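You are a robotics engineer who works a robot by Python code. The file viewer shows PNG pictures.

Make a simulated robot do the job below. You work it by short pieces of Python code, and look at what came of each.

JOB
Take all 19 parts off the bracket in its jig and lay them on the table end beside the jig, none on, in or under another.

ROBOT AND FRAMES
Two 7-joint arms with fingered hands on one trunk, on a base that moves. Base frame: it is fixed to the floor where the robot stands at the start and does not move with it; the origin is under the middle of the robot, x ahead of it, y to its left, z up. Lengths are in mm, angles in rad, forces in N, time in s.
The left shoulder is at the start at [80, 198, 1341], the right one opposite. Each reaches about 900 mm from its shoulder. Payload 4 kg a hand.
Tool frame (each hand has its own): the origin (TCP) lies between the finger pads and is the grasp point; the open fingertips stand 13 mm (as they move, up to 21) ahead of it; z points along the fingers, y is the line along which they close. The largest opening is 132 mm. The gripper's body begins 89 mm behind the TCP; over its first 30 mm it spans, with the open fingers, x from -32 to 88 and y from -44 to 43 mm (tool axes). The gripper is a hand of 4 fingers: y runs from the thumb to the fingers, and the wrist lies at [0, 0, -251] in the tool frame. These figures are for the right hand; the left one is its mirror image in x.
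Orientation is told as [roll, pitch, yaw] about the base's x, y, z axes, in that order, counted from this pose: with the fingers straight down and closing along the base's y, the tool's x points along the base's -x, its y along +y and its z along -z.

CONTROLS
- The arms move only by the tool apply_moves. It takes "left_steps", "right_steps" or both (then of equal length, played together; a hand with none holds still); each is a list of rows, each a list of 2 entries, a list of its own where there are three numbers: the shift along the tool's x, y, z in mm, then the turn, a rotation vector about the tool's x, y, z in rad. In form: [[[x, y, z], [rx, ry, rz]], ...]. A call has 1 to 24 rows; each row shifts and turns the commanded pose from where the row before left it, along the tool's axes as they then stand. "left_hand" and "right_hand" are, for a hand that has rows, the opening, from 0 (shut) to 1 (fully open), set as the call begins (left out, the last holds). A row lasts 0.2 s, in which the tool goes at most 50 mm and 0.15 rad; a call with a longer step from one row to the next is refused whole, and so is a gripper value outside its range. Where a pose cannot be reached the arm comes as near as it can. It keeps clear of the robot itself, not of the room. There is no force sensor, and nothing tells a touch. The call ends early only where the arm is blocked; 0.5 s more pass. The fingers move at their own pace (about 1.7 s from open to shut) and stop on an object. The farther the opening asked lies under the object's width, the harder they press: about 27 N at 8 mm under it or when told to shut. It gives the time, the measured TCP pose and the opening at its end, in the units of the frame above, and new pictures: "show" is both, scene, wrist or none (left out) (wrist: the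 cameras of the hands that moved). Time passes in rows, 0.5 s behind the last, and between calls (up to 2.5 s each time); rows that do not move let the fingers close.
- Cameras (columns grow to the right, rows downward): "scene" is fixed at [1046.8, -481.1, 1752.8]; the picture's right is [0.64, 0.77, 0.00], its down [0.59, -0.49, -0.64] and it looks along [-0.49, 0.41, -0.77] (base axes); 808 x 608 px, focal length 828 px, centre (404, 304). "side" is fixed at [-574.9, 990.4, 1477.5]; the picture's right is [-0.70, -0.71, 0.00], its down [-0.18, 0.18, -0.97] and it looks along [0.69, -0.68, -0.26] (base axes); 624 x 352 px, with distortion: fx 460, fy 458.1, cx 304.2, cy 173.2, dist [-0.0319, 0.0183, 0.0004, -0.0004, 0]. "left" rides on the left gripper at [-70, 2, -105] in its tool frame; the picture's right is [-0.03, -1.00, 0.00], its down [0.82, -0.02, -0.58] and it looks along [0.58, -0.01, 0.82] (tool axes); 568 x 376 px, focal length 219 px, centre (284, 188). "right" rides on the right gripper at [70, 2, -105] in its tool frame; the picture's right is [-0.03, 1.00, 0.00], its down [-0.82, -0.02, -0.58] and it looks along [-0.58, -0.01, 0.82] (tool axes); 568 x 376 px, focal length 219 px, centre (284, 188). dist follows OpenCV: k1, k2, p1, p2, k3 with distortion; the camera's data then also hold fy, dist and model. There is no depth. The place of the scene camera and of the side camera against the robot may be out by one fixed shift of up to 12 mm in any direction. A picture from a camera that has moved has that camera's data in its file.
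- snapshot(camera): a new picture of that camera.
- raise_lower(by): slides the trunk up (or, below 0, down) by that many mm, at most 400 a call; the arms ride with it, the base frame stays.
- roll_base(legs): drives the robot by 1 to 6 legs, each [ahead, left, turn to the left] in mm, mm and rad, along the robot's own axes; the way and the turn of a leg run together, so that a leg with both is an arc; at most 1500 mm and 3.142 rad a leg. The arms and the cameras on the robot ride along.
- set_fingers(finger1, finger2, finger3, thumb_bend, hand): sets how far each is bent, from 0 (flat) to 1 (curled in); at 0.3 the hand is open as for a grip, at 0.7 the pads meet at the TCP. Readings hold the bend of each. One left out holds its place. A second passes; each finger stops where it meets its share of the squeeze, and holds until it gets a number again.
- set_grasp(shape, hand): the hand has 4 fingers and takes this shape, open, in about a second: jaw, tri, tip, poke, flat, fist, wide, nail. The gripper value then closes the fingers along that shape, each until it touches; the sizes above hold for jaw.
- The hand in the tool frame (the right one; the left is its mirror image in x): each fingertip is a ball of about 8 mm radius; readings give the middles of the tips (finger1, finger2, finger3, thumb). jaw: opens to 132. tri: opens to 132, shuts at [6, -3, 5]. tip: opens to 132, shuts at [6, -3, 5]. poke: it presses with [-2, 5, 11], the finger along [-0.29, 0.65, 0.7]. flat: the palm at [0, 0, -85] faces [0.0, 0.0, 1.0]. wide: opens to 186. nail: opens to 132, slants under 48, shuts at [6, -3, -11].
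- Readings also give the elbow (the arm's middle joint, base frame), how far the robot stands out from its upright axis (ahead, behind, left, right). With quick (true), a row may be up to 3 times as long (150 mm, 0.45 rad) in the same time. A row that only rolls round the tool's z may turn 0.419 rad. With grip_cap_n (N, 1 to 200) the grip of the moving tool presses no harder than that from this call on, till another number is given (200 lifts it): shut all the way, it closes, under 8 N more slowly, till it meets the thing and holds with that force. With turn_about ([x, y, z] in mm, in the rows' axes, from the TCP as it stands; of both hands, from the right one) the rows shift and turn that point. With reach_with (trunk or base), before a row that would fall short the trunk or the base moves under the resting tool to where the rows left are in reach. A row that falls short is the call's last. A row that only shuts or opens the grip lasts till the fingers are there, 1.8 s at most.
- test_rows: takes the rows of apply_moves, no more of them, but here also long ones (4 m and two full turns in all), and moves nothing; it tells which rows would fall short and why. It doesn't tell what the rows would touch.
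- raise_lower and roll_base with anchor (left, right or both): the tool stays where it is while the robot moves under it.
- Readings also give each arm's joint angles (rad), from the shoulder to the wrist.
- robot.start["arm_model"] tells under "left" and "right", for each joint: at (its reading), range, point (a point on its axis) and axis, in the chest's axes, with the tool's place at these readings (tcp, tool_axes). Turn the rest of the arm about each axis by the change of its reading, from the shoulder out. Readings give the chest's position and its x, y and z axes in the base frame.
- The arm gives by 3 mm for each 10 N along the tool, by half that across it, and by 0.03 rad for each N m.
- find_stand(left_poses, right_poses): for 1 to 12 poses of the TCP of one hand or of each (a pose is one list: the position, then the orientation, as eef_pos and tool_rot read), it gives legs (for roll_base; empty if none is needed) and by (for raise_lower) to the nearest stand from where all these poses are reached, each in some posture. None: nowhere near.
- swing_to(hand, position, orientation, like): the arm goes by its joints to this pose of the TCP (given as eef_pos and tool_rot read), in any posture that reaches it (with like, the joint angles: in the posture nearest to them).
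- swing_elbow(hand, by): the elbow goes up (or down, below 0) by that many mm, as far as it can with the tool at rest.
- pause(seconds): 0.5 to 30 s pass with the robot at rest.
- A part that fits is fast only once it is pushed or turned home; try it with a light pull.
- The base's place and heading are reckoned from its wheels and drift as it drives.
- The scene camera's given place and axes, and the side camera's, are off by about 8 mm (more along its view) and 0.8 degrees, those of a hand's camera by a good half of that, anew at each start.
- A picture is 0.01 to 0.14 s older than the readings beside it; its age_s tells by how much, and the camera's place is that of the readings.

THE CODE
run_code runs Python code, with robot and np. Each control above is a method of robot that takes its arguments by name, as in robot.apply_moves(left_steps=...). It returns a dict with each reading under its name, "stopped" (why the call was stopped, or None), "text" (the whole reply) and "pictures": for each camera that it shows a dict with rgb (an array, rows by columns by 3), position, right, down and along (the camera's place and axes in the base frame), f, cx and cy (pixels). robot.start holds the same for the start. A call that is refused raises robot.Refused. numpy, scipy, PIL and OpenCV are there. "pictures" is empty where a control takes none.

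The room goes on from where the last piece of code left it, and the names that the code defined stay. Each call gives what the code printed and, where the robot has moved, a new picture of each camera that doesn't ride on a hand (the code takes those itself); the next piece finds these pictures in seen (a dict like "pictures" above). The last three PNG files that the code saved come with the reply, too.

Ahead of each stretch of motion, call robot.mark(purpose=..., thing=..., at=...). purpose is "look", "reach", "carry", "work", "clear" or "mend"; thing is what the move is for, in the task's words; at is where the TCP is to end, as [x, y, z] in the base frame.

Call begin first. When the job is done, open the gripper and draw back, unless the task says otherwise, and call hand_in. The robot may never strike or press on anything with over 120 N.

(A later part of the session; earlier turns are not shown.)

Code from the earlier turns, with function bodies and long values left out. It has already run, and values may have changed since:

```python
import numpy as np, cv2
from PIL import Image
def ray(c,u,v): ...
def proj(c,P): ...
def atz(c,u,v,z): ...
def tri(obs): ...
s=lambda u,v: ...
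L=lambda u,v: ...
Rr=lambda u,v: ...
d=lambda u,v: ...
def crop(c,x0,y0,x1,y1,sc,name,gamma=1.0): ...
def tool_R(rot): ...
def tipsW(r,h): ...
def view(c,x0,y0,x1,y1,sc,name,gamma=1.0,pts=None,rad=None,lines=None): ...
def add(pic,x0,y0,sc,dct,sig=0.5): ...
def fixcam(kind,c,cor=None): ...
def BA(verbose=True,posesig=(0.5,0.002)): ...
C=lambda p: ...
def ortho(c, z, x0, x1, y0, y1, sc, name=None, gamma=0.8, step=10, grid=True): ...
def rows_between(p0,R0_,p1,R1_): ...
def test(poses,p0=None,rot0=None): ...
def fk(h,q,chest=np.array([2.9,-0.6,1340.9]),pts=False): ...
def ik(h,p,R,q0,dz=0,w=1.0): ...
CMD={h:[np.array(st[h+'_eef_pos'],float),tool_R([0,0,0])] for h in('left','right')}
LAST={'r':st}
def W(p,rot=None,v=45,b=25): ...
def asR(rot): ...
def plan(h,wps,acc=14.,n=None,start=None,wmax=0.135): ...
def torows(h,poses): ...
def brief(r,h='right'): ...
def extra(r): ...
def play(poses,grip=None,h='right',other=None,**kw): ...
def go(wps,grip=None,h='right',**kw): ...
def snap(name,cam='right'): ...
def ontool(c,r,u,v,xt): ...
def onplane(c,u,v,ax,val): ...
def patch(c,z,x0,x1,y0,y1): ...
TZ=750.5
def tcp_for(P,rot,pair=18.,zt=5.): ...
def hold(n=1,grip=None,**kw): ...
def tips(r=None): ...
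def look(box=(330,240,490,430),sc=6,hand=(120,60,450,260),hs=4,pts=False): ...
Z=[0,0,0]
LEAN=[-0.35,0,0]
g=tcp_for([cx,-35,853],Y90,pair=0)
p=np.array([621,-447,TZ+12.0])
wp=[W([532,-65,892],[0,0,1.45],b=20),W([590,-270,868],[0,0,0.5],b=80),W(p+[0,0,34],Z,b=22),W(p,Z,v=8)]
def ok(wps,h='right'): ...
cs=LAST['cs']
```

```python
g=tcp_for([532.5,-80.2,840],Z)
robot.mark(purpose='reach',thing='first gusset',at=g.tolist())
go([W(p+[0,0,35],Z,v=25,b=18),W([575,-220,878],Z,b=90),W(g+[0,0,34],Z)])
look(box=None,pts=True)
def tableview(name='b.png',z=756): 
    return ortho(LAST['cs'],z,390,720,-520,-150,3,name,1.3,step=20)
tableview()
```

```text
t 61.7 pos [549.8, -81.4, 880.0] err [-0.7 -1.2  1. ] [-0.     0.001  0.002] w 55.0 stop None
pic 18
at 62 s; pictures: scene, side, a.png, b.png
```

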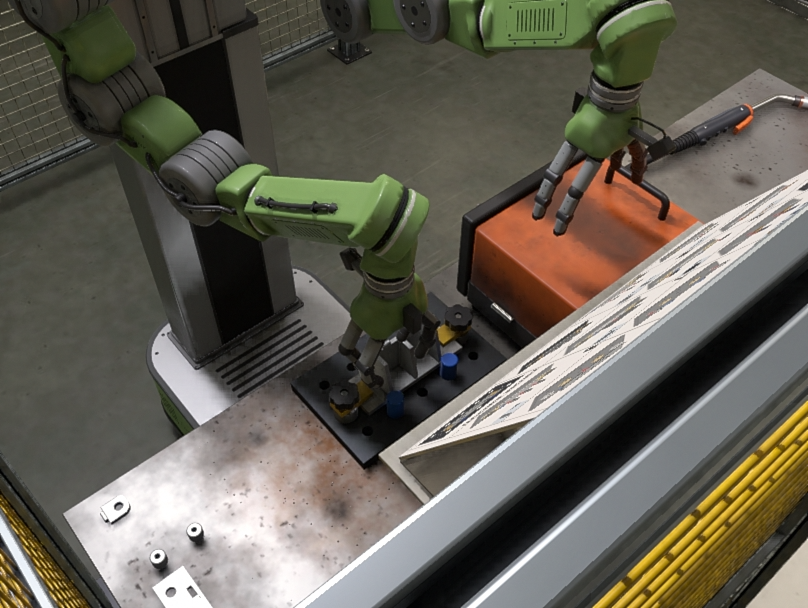

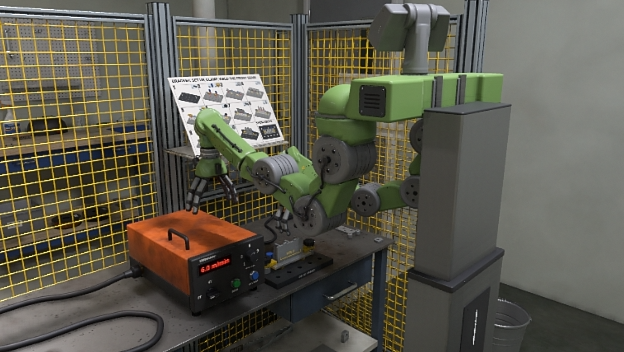

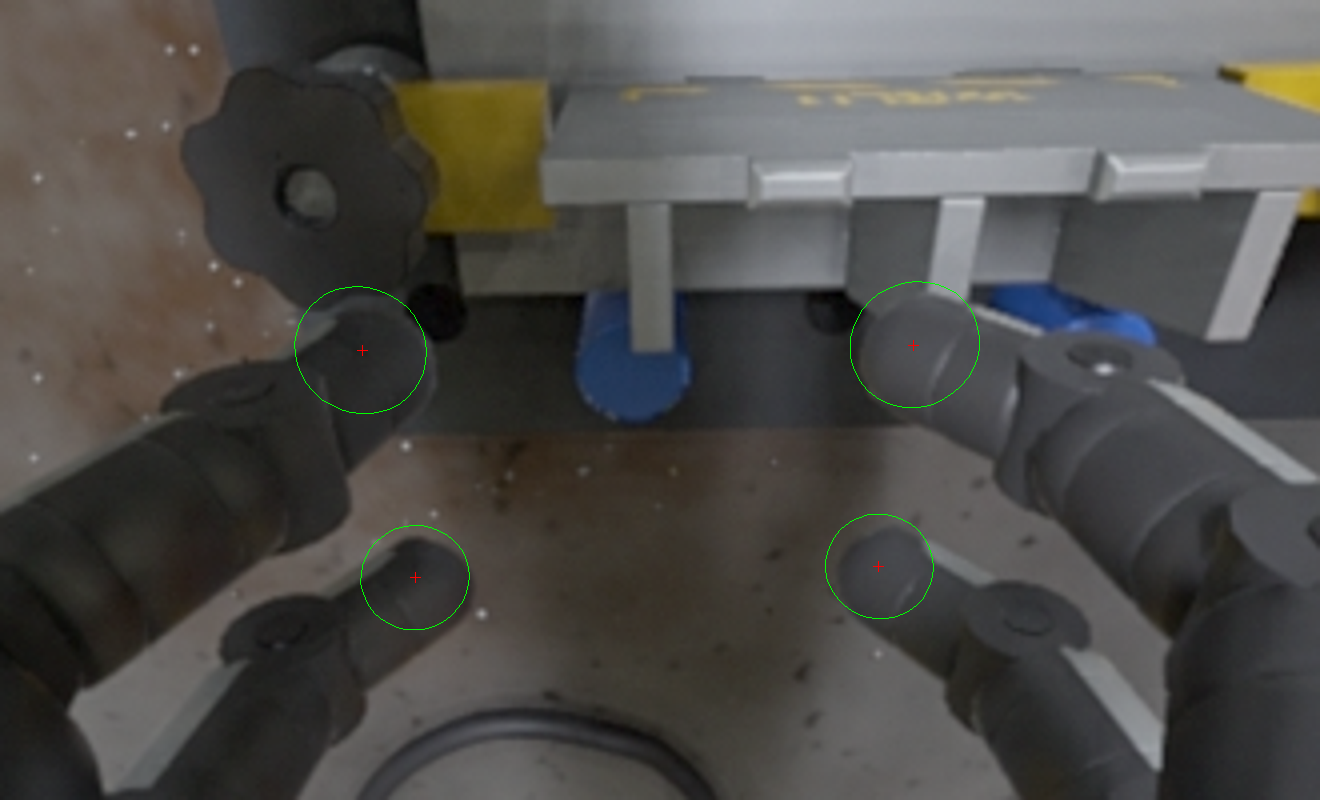

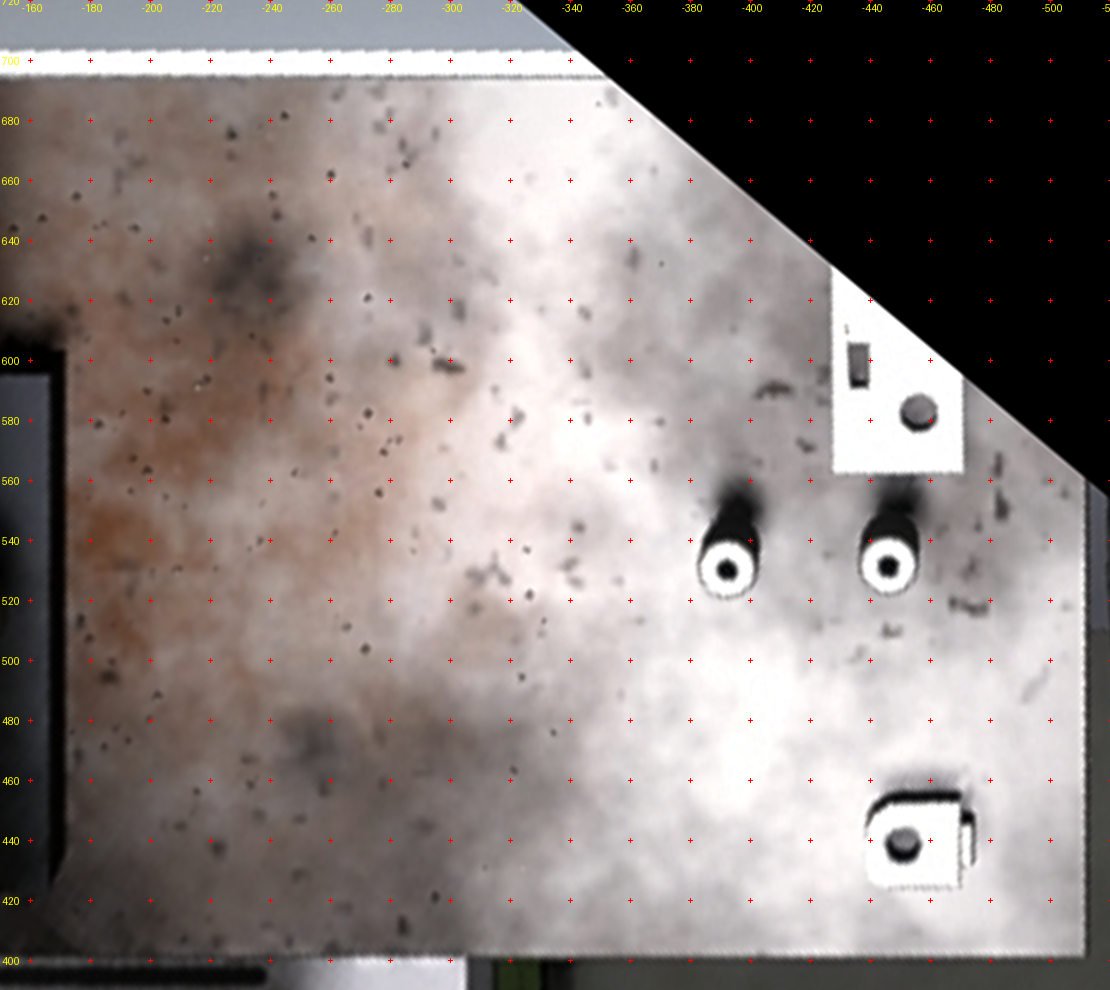

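```python
print(atz(LAST['cr'],120+651/4,60+277/4,850).round(1))
go([W(g+[0,0,16],Z,v=8,b=0),W(g,Z,v=8)],grip=0.115);tips()
look(box=None,pts=True);Image.open('a.png').save('c.png')
hold(2,grip=0);tips()
robot.mark(purpose='work',thing='first gusset: pull it out of the base plate',at=(g+[2,0,22]).tolist())
r=go([W(g+[0,0,10],v=4,b=0),W(g+[2,0,22],v=9)]);tips()
look()
```

```text
[530.5 -79.5 850. ]
t 63.2 pos [550.3, -81.9, 845.6] err [-0.2 -1.7  0.6] [-0.     0.002  0.002] w 14.6 stop None
tips [[17.4, 16.0, 6.1], [-18.2, 13.9, 5.3], [-17.8, -13.9, 5.0], [19.5, -16.1, 5.0]] bend [0.65, 0.67, 0.66, 0.65]
 world [[532.9, -65.9, 839.5], [568.5, -68.0, 840.3], [568.1, -95.8, 840.6], [530.8, -98.0, 840.6]]
pic 19
t 64.6 pos [550.3, -82.0, 845.4] err [-0.2 -1.8  0.4] [-0.     0.001  0.002] w 0.2 stop None
tips [[17.6, 9.8, 5.0], [-18.0, 4.9, 3.6], [-17.8, -5.5, 4.3], [19.8, -6.5, 4.1]] bend [0.7, 0.72, 0.72, 0.71]
 world [[532.7, -72.2, 840.4], [568.3, -77.1, 841.8], [568.1, -87.5, 841.1], [530.5, -88.5, 841.3]]
t 66.1 pos [552.3, -81.5, 868.5] err [-0.2 -1.3  1.5] [ 0.    -0.001  0.002] w 0.1 stop None
tips [[17.6, 9.8, 5.0], [-18.0, 4.9, 3.6], [-17.8, -5.5, 4.3], [19.8, -6.5, 4.1]] bend [0.7, 0.72, 0.72, 0.71]
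 world [[534.7, -71.7, 863.5], [570.3, -76.6, 864.9], [570.1, -87.0, 864.2], [532.5, -88.0, 864.4]]
pic 20
at 66 s; pictures: scene, side, c.png, a.png, b.png
```

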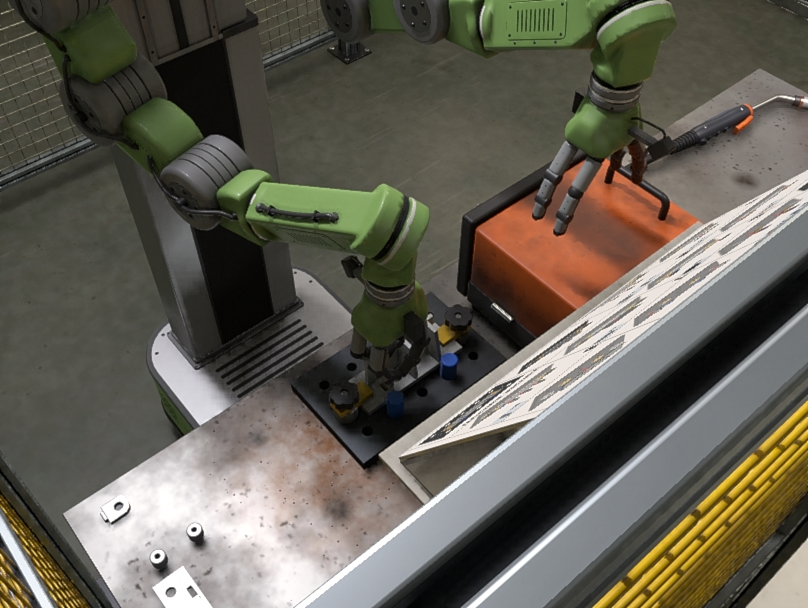

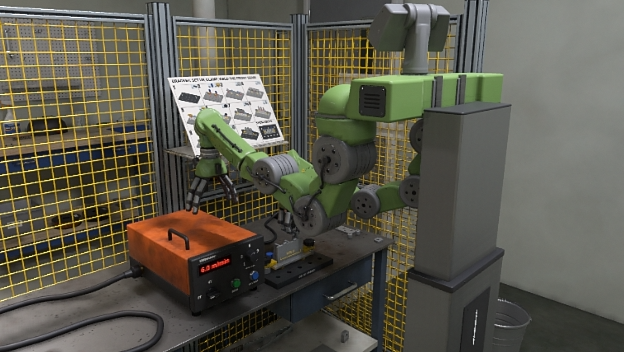

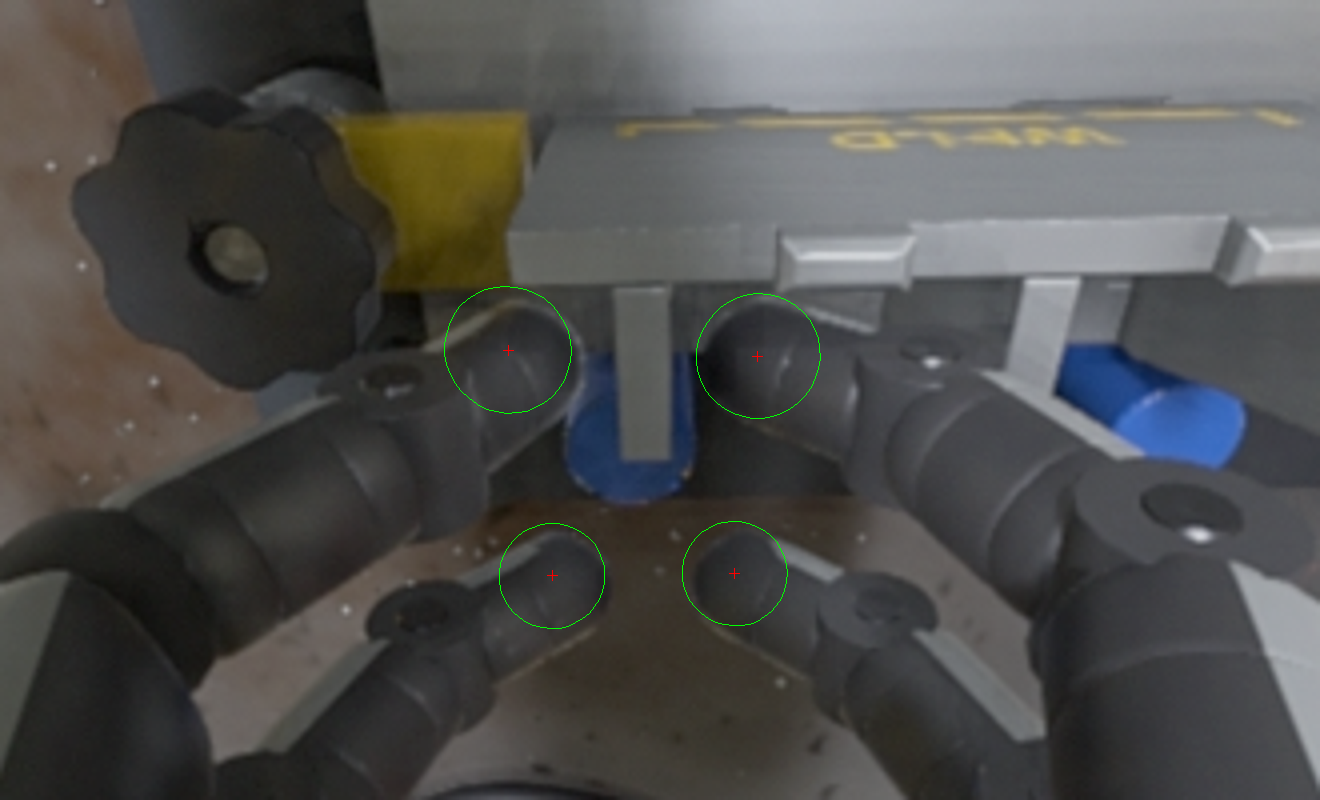

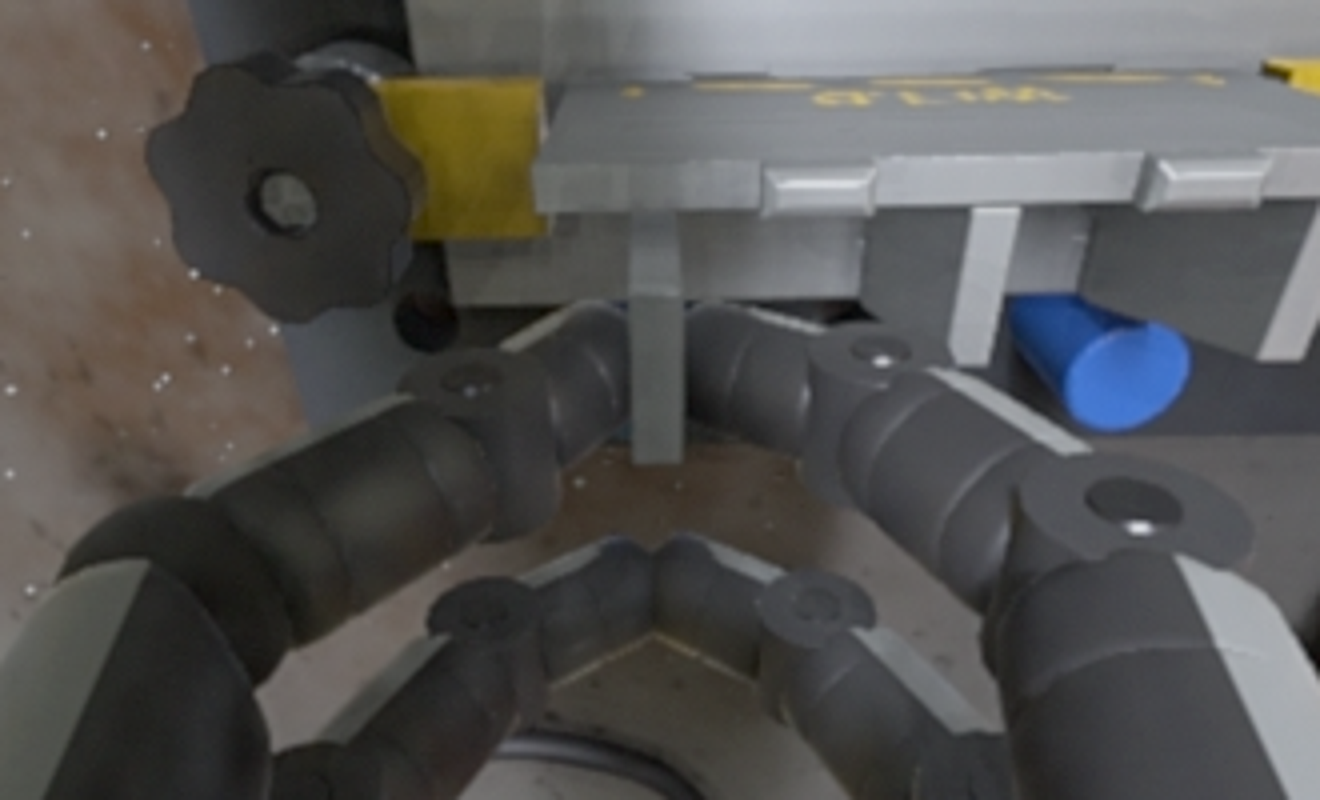

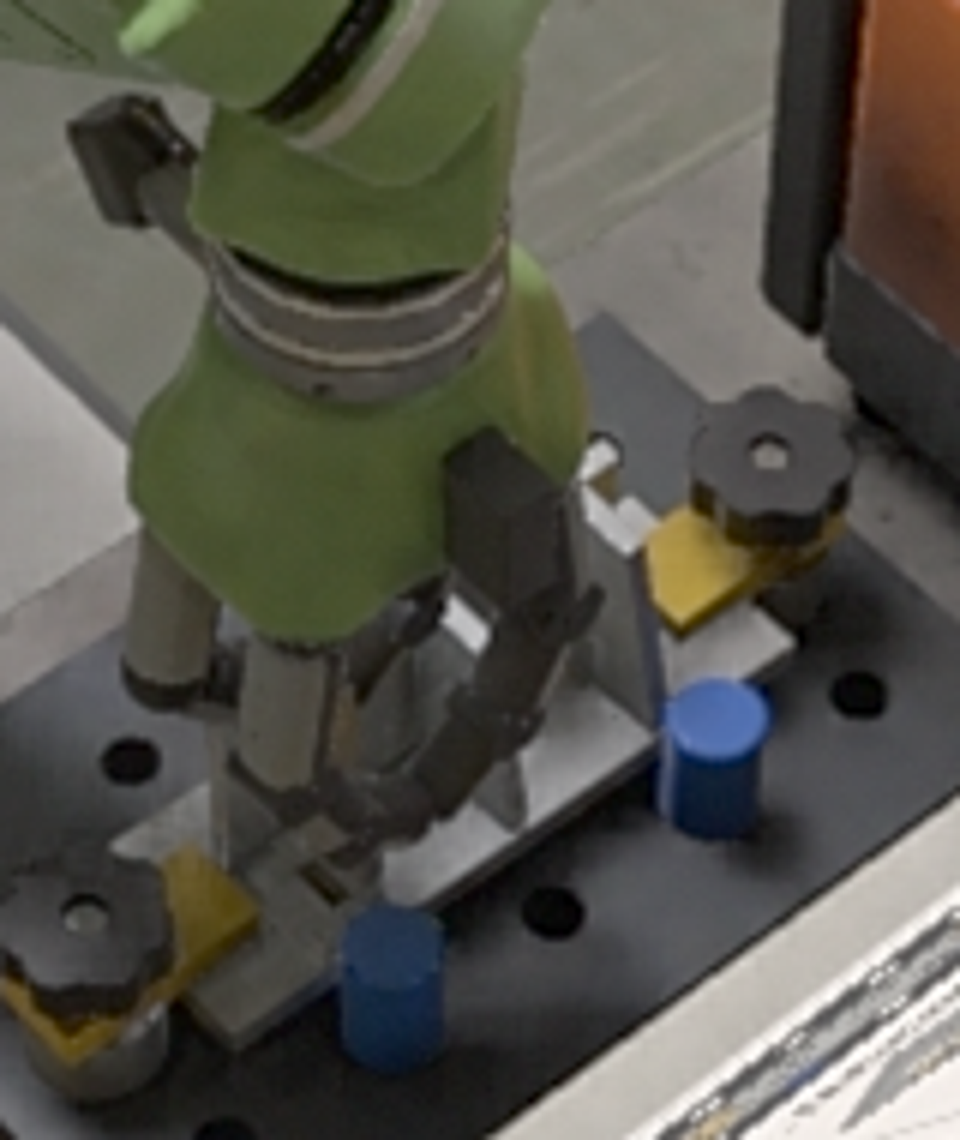

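```python
F1=np.array([438,-421,TZ])
p=F1+[0,0,-1.0]-asR(LEAN)@np.array([18,3,62.7])
wp=[W([556,-82,912],Z,v=30,b=22),W([520,-220,905],[-0.15,0,0],b=70),W(p+[0,0,28],LEAN,b=25),W(p,LEAN,v=9)]
robot.mark(purpose='carry',thing='first gusset',at=p.tolist())
go(wp);tips()
look(box=(90,400,250,560),sc=7)
```

```text
t 69.8 pos [454.3, -403.0, 810.3] err [-1.7 -0.7  0.9] [-0.     0.     0.003] w 0.0 stop None
tips [[17.6, 9.8, 5.0], [-18.0, 4.9, 3.6], [-17.8, -5.5, 4.3], [19.8, -6.5, 4.1]] bend [0.7, 0.72, 0.72, 0.71]
 world [[436.7, -395.6, 802.2], [472.3, -399.6, 805.2], [472.1, -409.6, 808.1], [434.5, -410.6, 808.7]]
pic 21
at 70 s; pictures: scene, side, a.png, b.png
```

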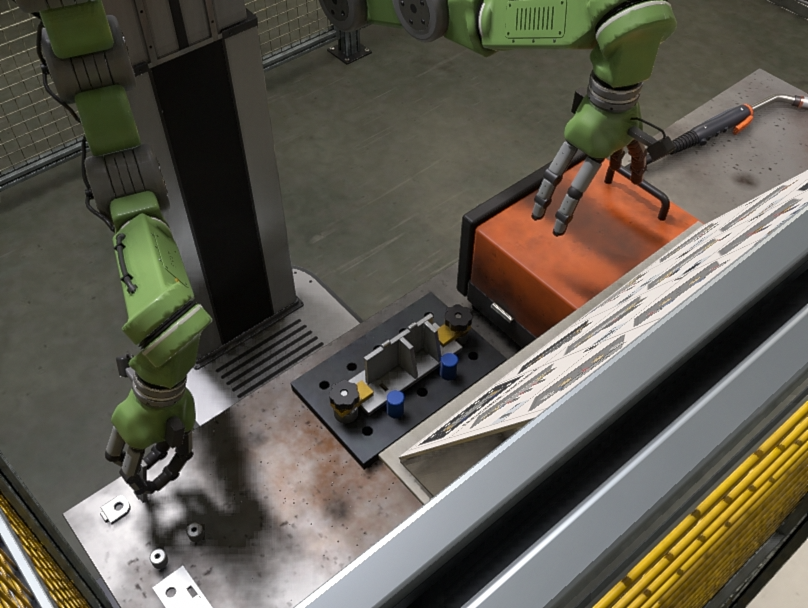

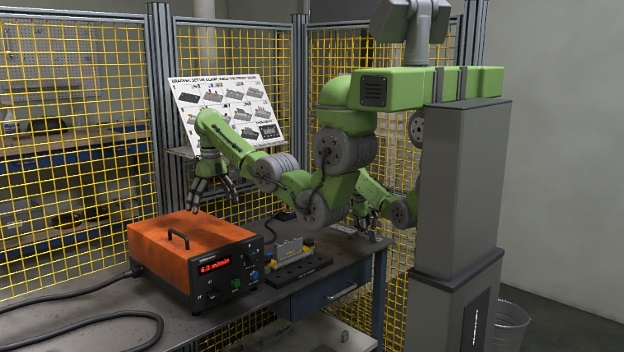

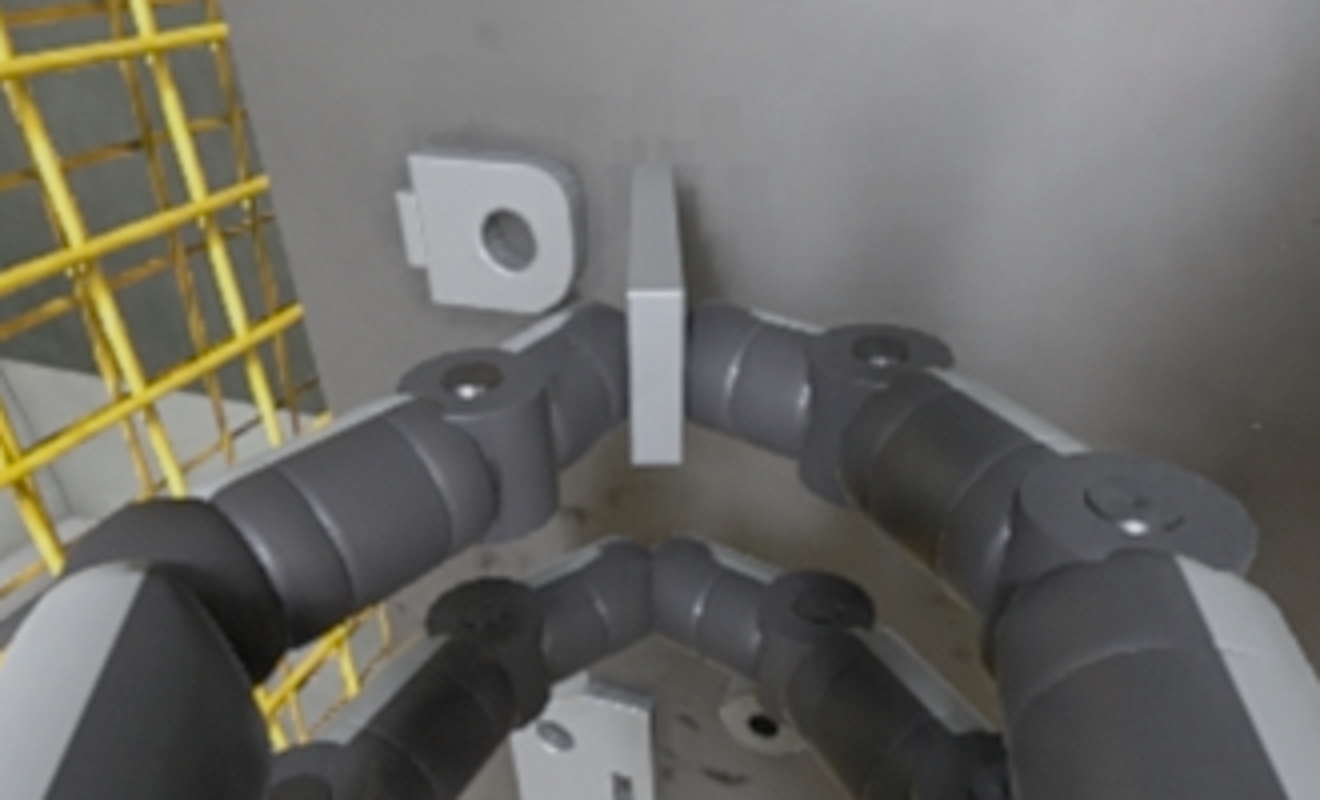

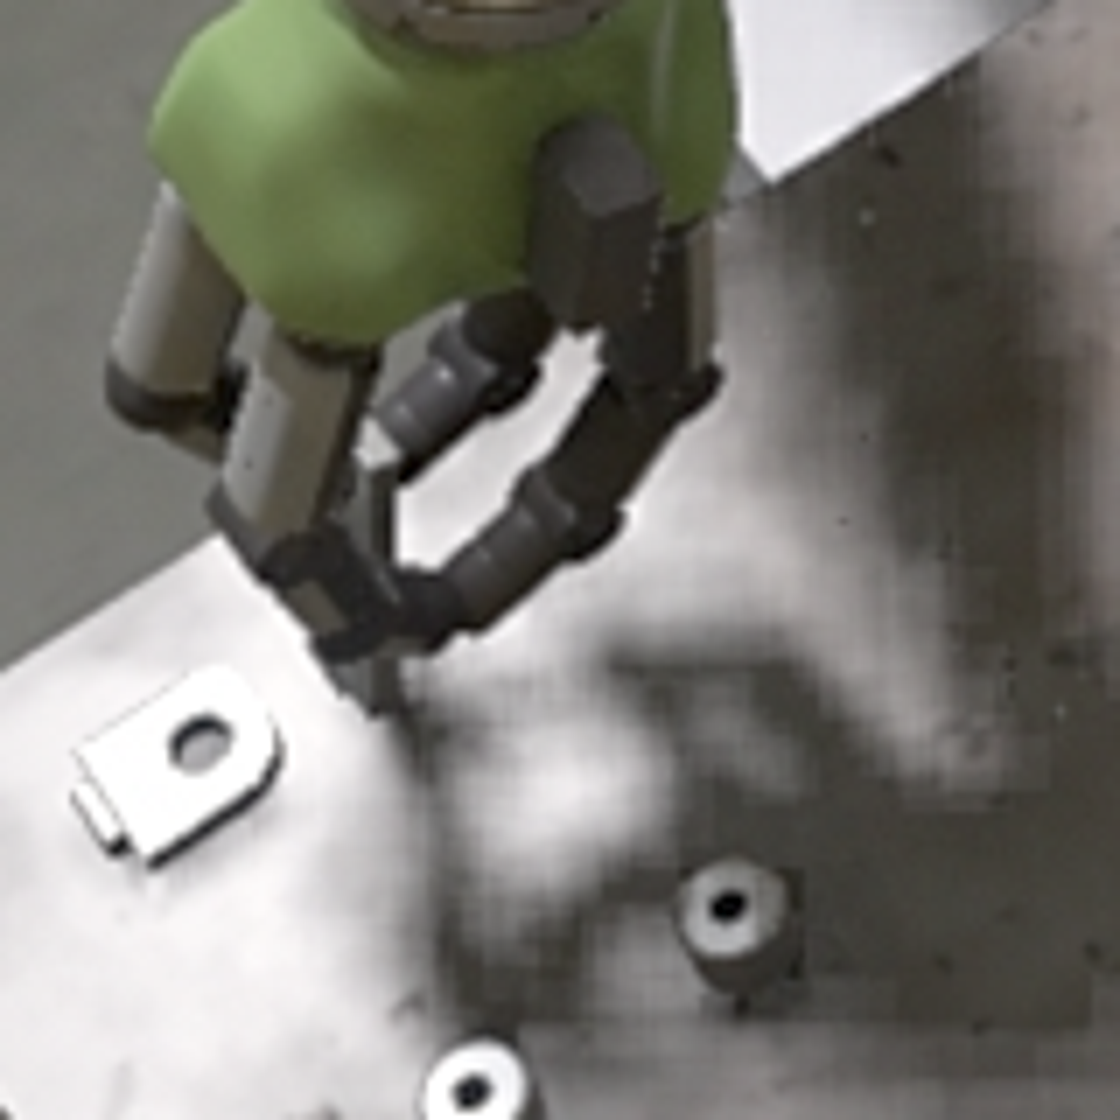

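```python
def Bpose(F,dy,dz,rot=LEAN,half=22.5,xt=18): return F+[0,dy,dz]-asR(rot)@np.array([xt,half,5])
robot.mark(purpose='carry',thing='first gusset: lay it flat',at=Bpose(F1,80,11).tolist())
go([W(Bpose(F1,52,31),LEAN,v=10,b=10),W(Bpose(F1,63,13),LEAN,v=10,b=8),W(Bpose(F1,80,11),LEAN,v=10)],grip=0.22);tips()
look(box=(90,400,250,560),sc=7)
```

```text
t 71.7 pos [455.8, -359.9, 775.1] err [-0.2  0.5  1.2] [-0.002  0.002  0.003] w 28.1 stop None
tips [[18.1, 23.1, 5.5], [-17.5, 21.9, 4.3], [-17.4, -21.6, 5.9], [18.9, -21.6, 5.1]] bend [0.61, 0.61, 0.62, 0.62]
 world [[437.6, -340.2, 762.0], [473.2, -340.8, 763.5], [473.3, -382.2, 777.0], [437.0, -382.0, 777.8]]
pic 22
at 72 s; pictures: scene, side, a.png, b.png
```

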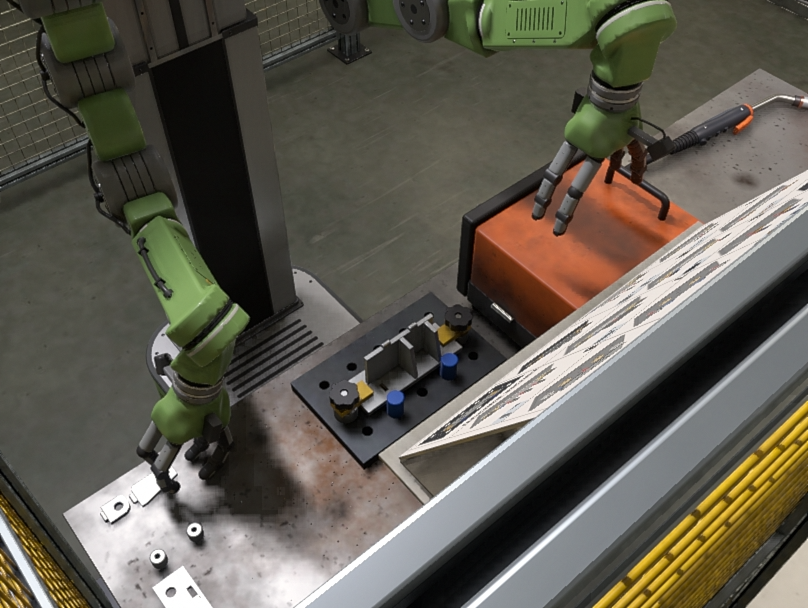

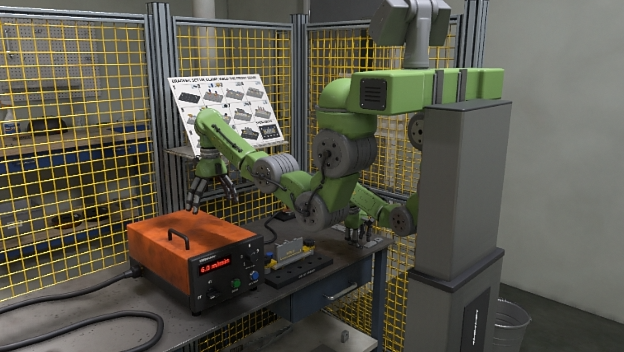

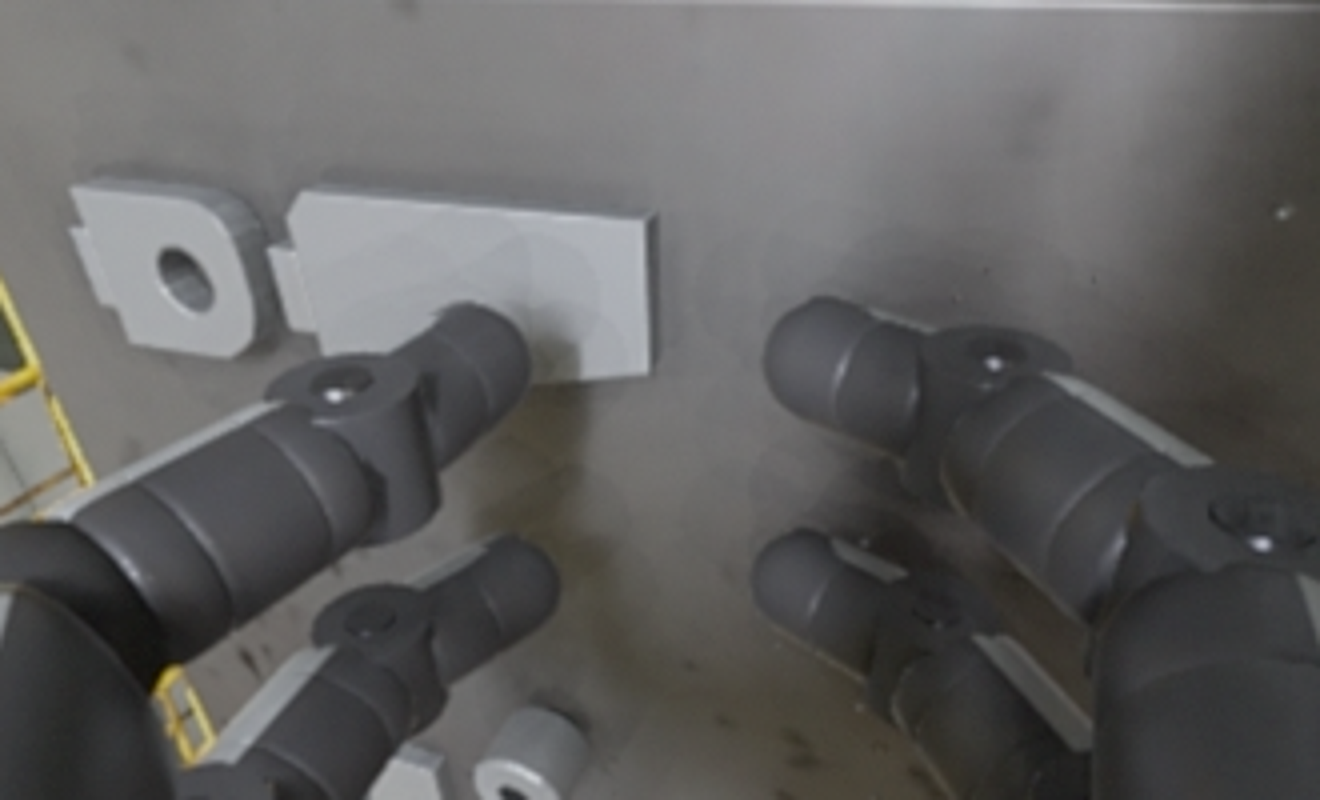

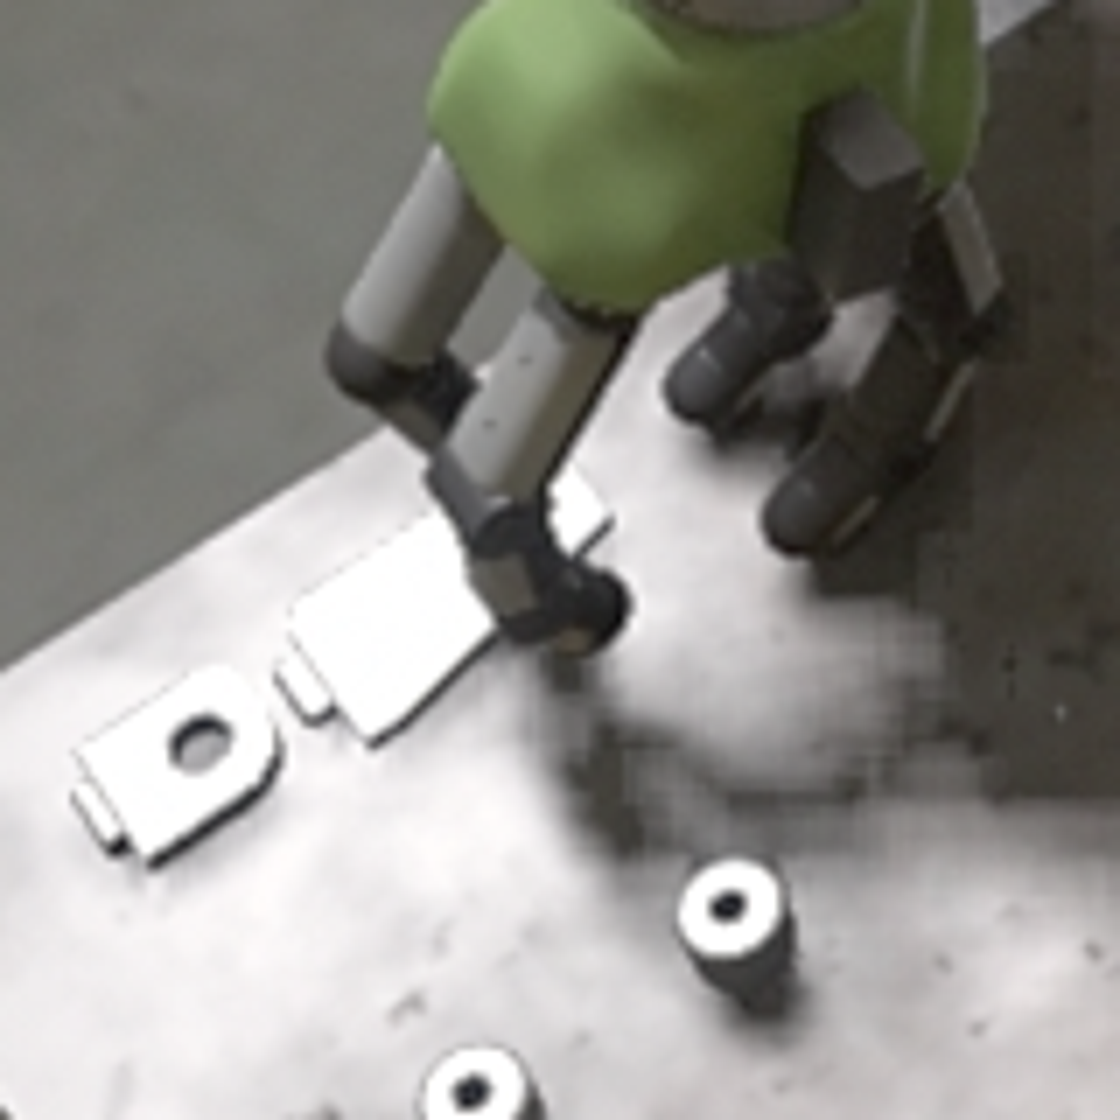

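```python
def pick_gusset(y,name):
    global g
    g=tcp_for([532.7,y,840],Z);p0=CMD['right'][0]
    robot.mark(purpose='reach',thing=name,at=g.tolist())
    go([W(p0+[3,12,40],LEAN,v=30,b=25),W([525,-175,885],[-0.1,0,0],b=60),W(g+[0,0,36],Z,b=16),W(g,Z,v=9)],grip=0.115);tips()
    look(box=None,pts=True);Image.open('a.png').save('c.png')
    hold(2,grip=0);tips()
    robot.mark(purpose='work',thing=name+': pull it out of the base plate',at=(g+[2,0,22]).tolist())
    go([W(g+[0,0,10],v=4,b=0),W(g+[2,0,22],v=9)]);tips()
    look(box=None);tableview()
pick_gusset(-35.0,'middle gusset')
```

```text
t 75.7 pos [551.0, -34.9, 846.5] err [0.3 0.1 1.5] [0.002 0.001 0.001] w 14.8 stop None
tips [[18.4, 15.4, 5.3], [-17.8, 14.8, 5.0], [-17.1, -15.1, 4.7], [19.3, -16.1, 7.0]] bend [0.66, 0.66, 0.66, 0.66]
 world [[532.6, -19.5, 841.2], [568.8, -20.1, 841.5], [568.1, -50.0, 841.8], [531.7, -51.0, 839.5]]
pic 23
t 77.0 pos [551.0, -35.0, 846.0] err [0.3 0.  1. ] [0.002 0.001 0.001] w 0.1 stop None
tips [[17.6, 9.1, 4.5], [-18.6, 4.5, 4.2], [-18.8, -4.0, 4.5], [18.6, -7.4, 4.5]] bend [0.7, 0.71, 0.72, 0.7]
 world [[533.4, -25.9, 841.5], [569.6, -30.5, 841.8], [569.8, -39.0, 841.5], [532.4, -42.4, 841.5]]
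t 78.4 pos [551.4, -36.3, 868.7] err [-1.3 -1.3  1.7] [0.002 0.    0.001] w 0.1 stop None
tips [[17.6, 9.1, 4.5], [-18.6, 4.5, 4.2], [-18.8, -4.0, 4.5], [19.2, -6.1, 3.8]] bend [0.7, 0.71, 0.72, 0.71]
 world [[533.8, -27.2, 864.2], [570.0, -31.8, 864.5], [570.2, -40.3, 864.2], [532.2, -42.4, 864.9]]
pic 24
at 78 s; pictures: scene, side, c.png, a.png, b.png
```

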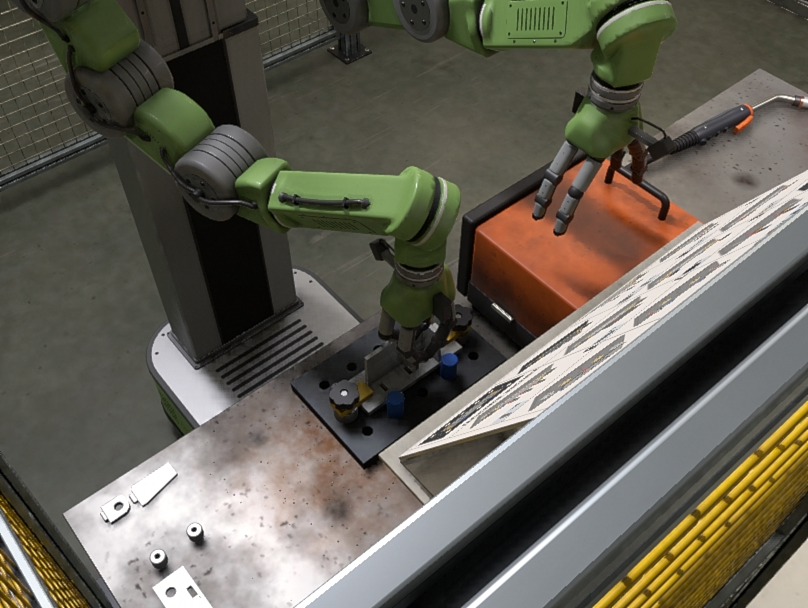

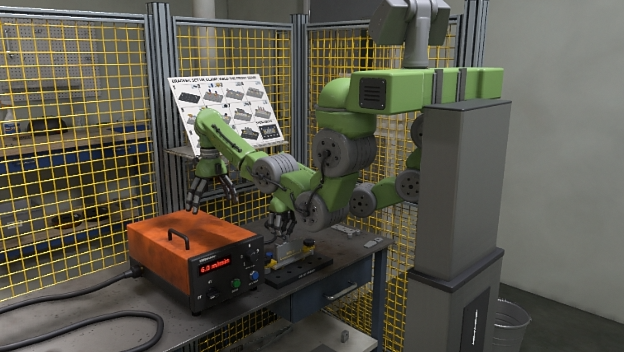

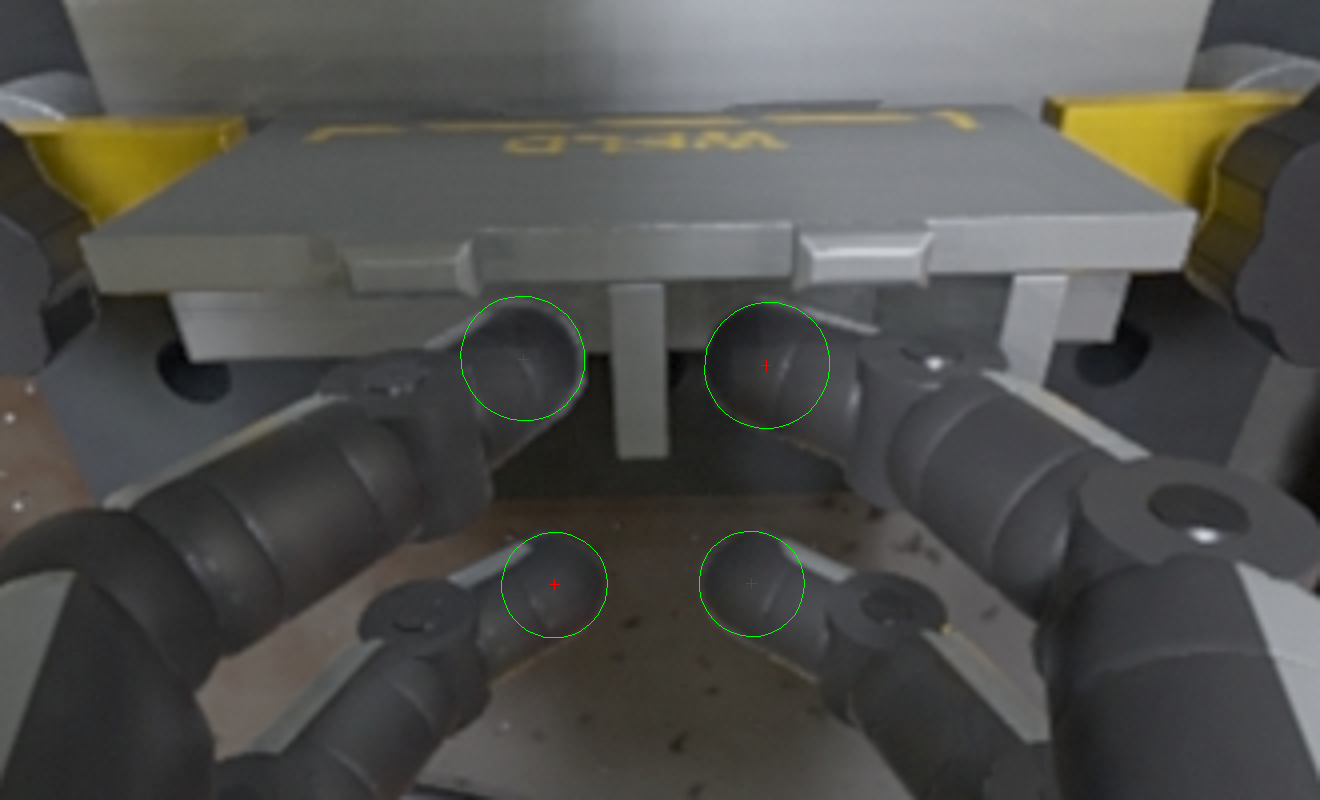

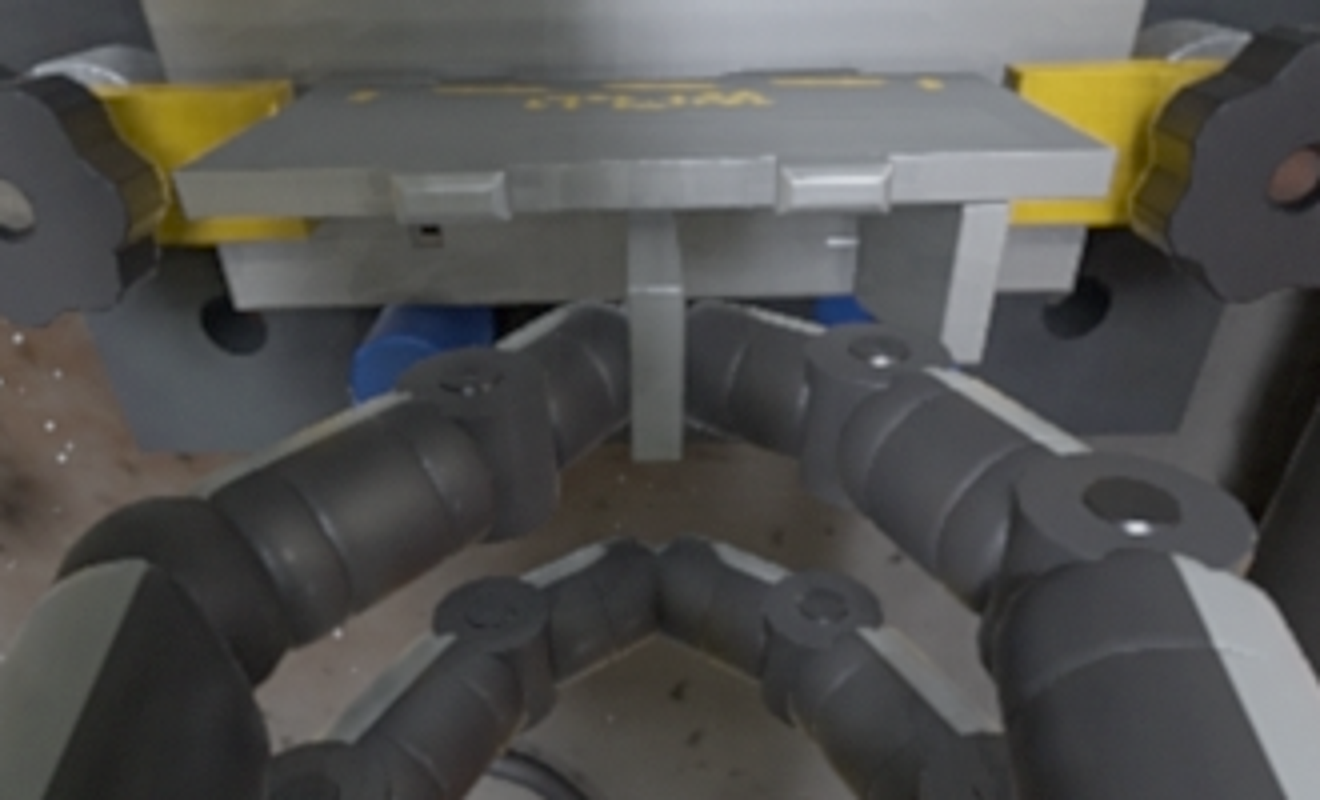

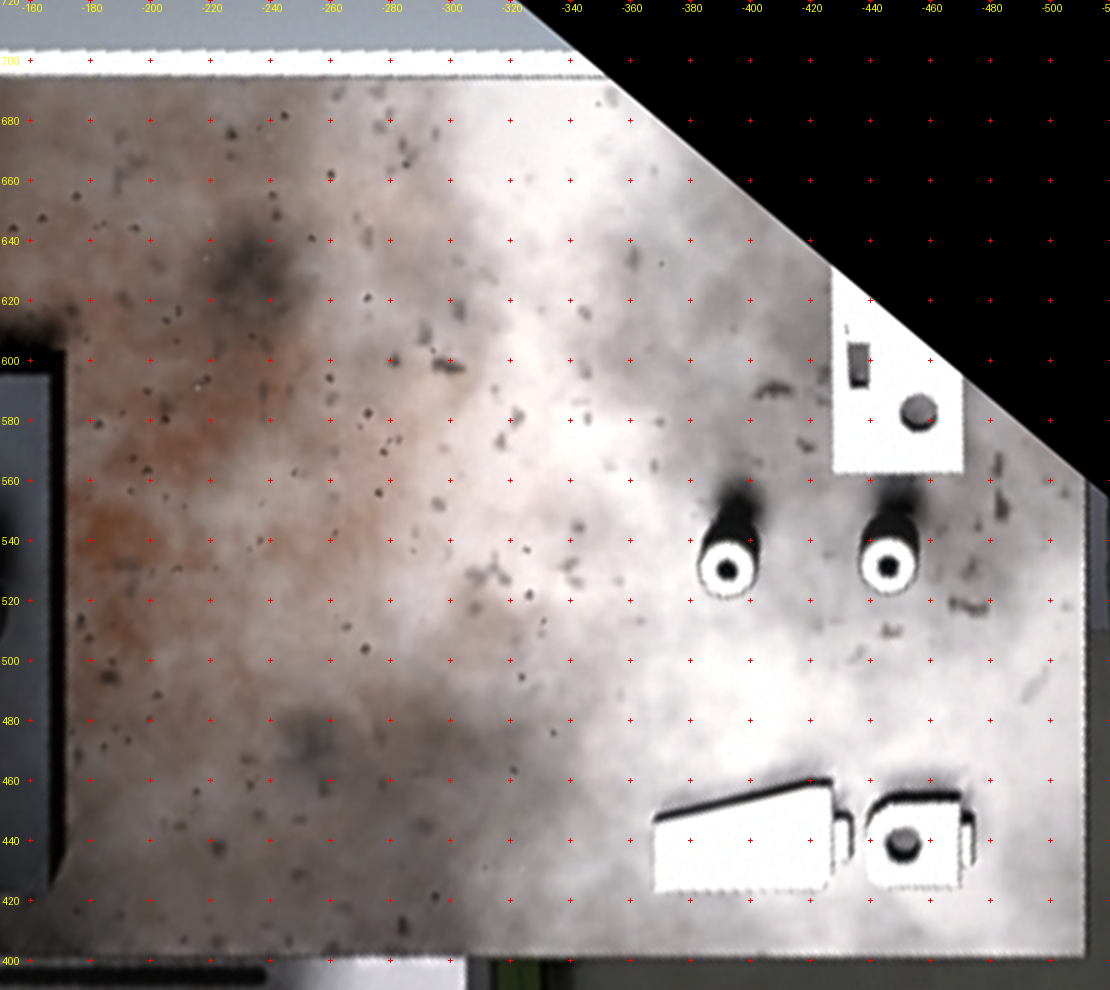

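```python
def lay_gusset(fy,name,end=(74,11),mid=(60,14)):
    F=np.array([438,fy,TZ]);p=F+[0,0,-1.5]-asR(LEAN)@np.array([18,3,62.0]);p0=CMD['right'][0]
    robot.mark(purpose='carry',thing=name,at=p.tolist())
    go([W([556,min(p0[1],-35)-25,912],Z,v=35,b=25),W([510,-190,903],[-0.15,0,0],b=55),W(p+[0,0,30],LEAN,b=25),W(p,LEAN,v=9)])
    robot.mark(purpose='carry',thing=name+': lay it flat',at=Bpose(F,*end).tolist())
    go([W(Bpose(F,50,31),LEAN,v=10,b=10),W(Bpose(F,*mid),LEAN,v=10,b=8),W(Bpose(F,*end),LEAN,v=10)],grip=0.22);tips()
lay_gusset(-342,'middle gusset')
look(box=None)
```

```text
t 81.6 pos [456.2, -325.5, 810.0] err [ 0.2 -1.9  1.7] [-0.003  0.003  0.   ] w 0.1 stop None
t 83.2 pos [454.5, -287.3, 774.8] err [-1.5  0.1  0.9] [-0.006  0.    -0.002] w 30.9 stop None
tips [[18.7, 23.9, 5.2], [-18.4, 22.0, 4.3], [-18.7, -22.1, 3.7], [18.4, -23.9, 5.4]] bend [0.61, 0.61, 0.61, 0.6]
 world [[435.8, -266.7, 761.6], [472.9, -268.2, 763.1], [473.2, -309.3, 779.0], [436.1, -311.5, 778.1]]
pic 25
at 83 s; pictures: scene, side, a.png
```

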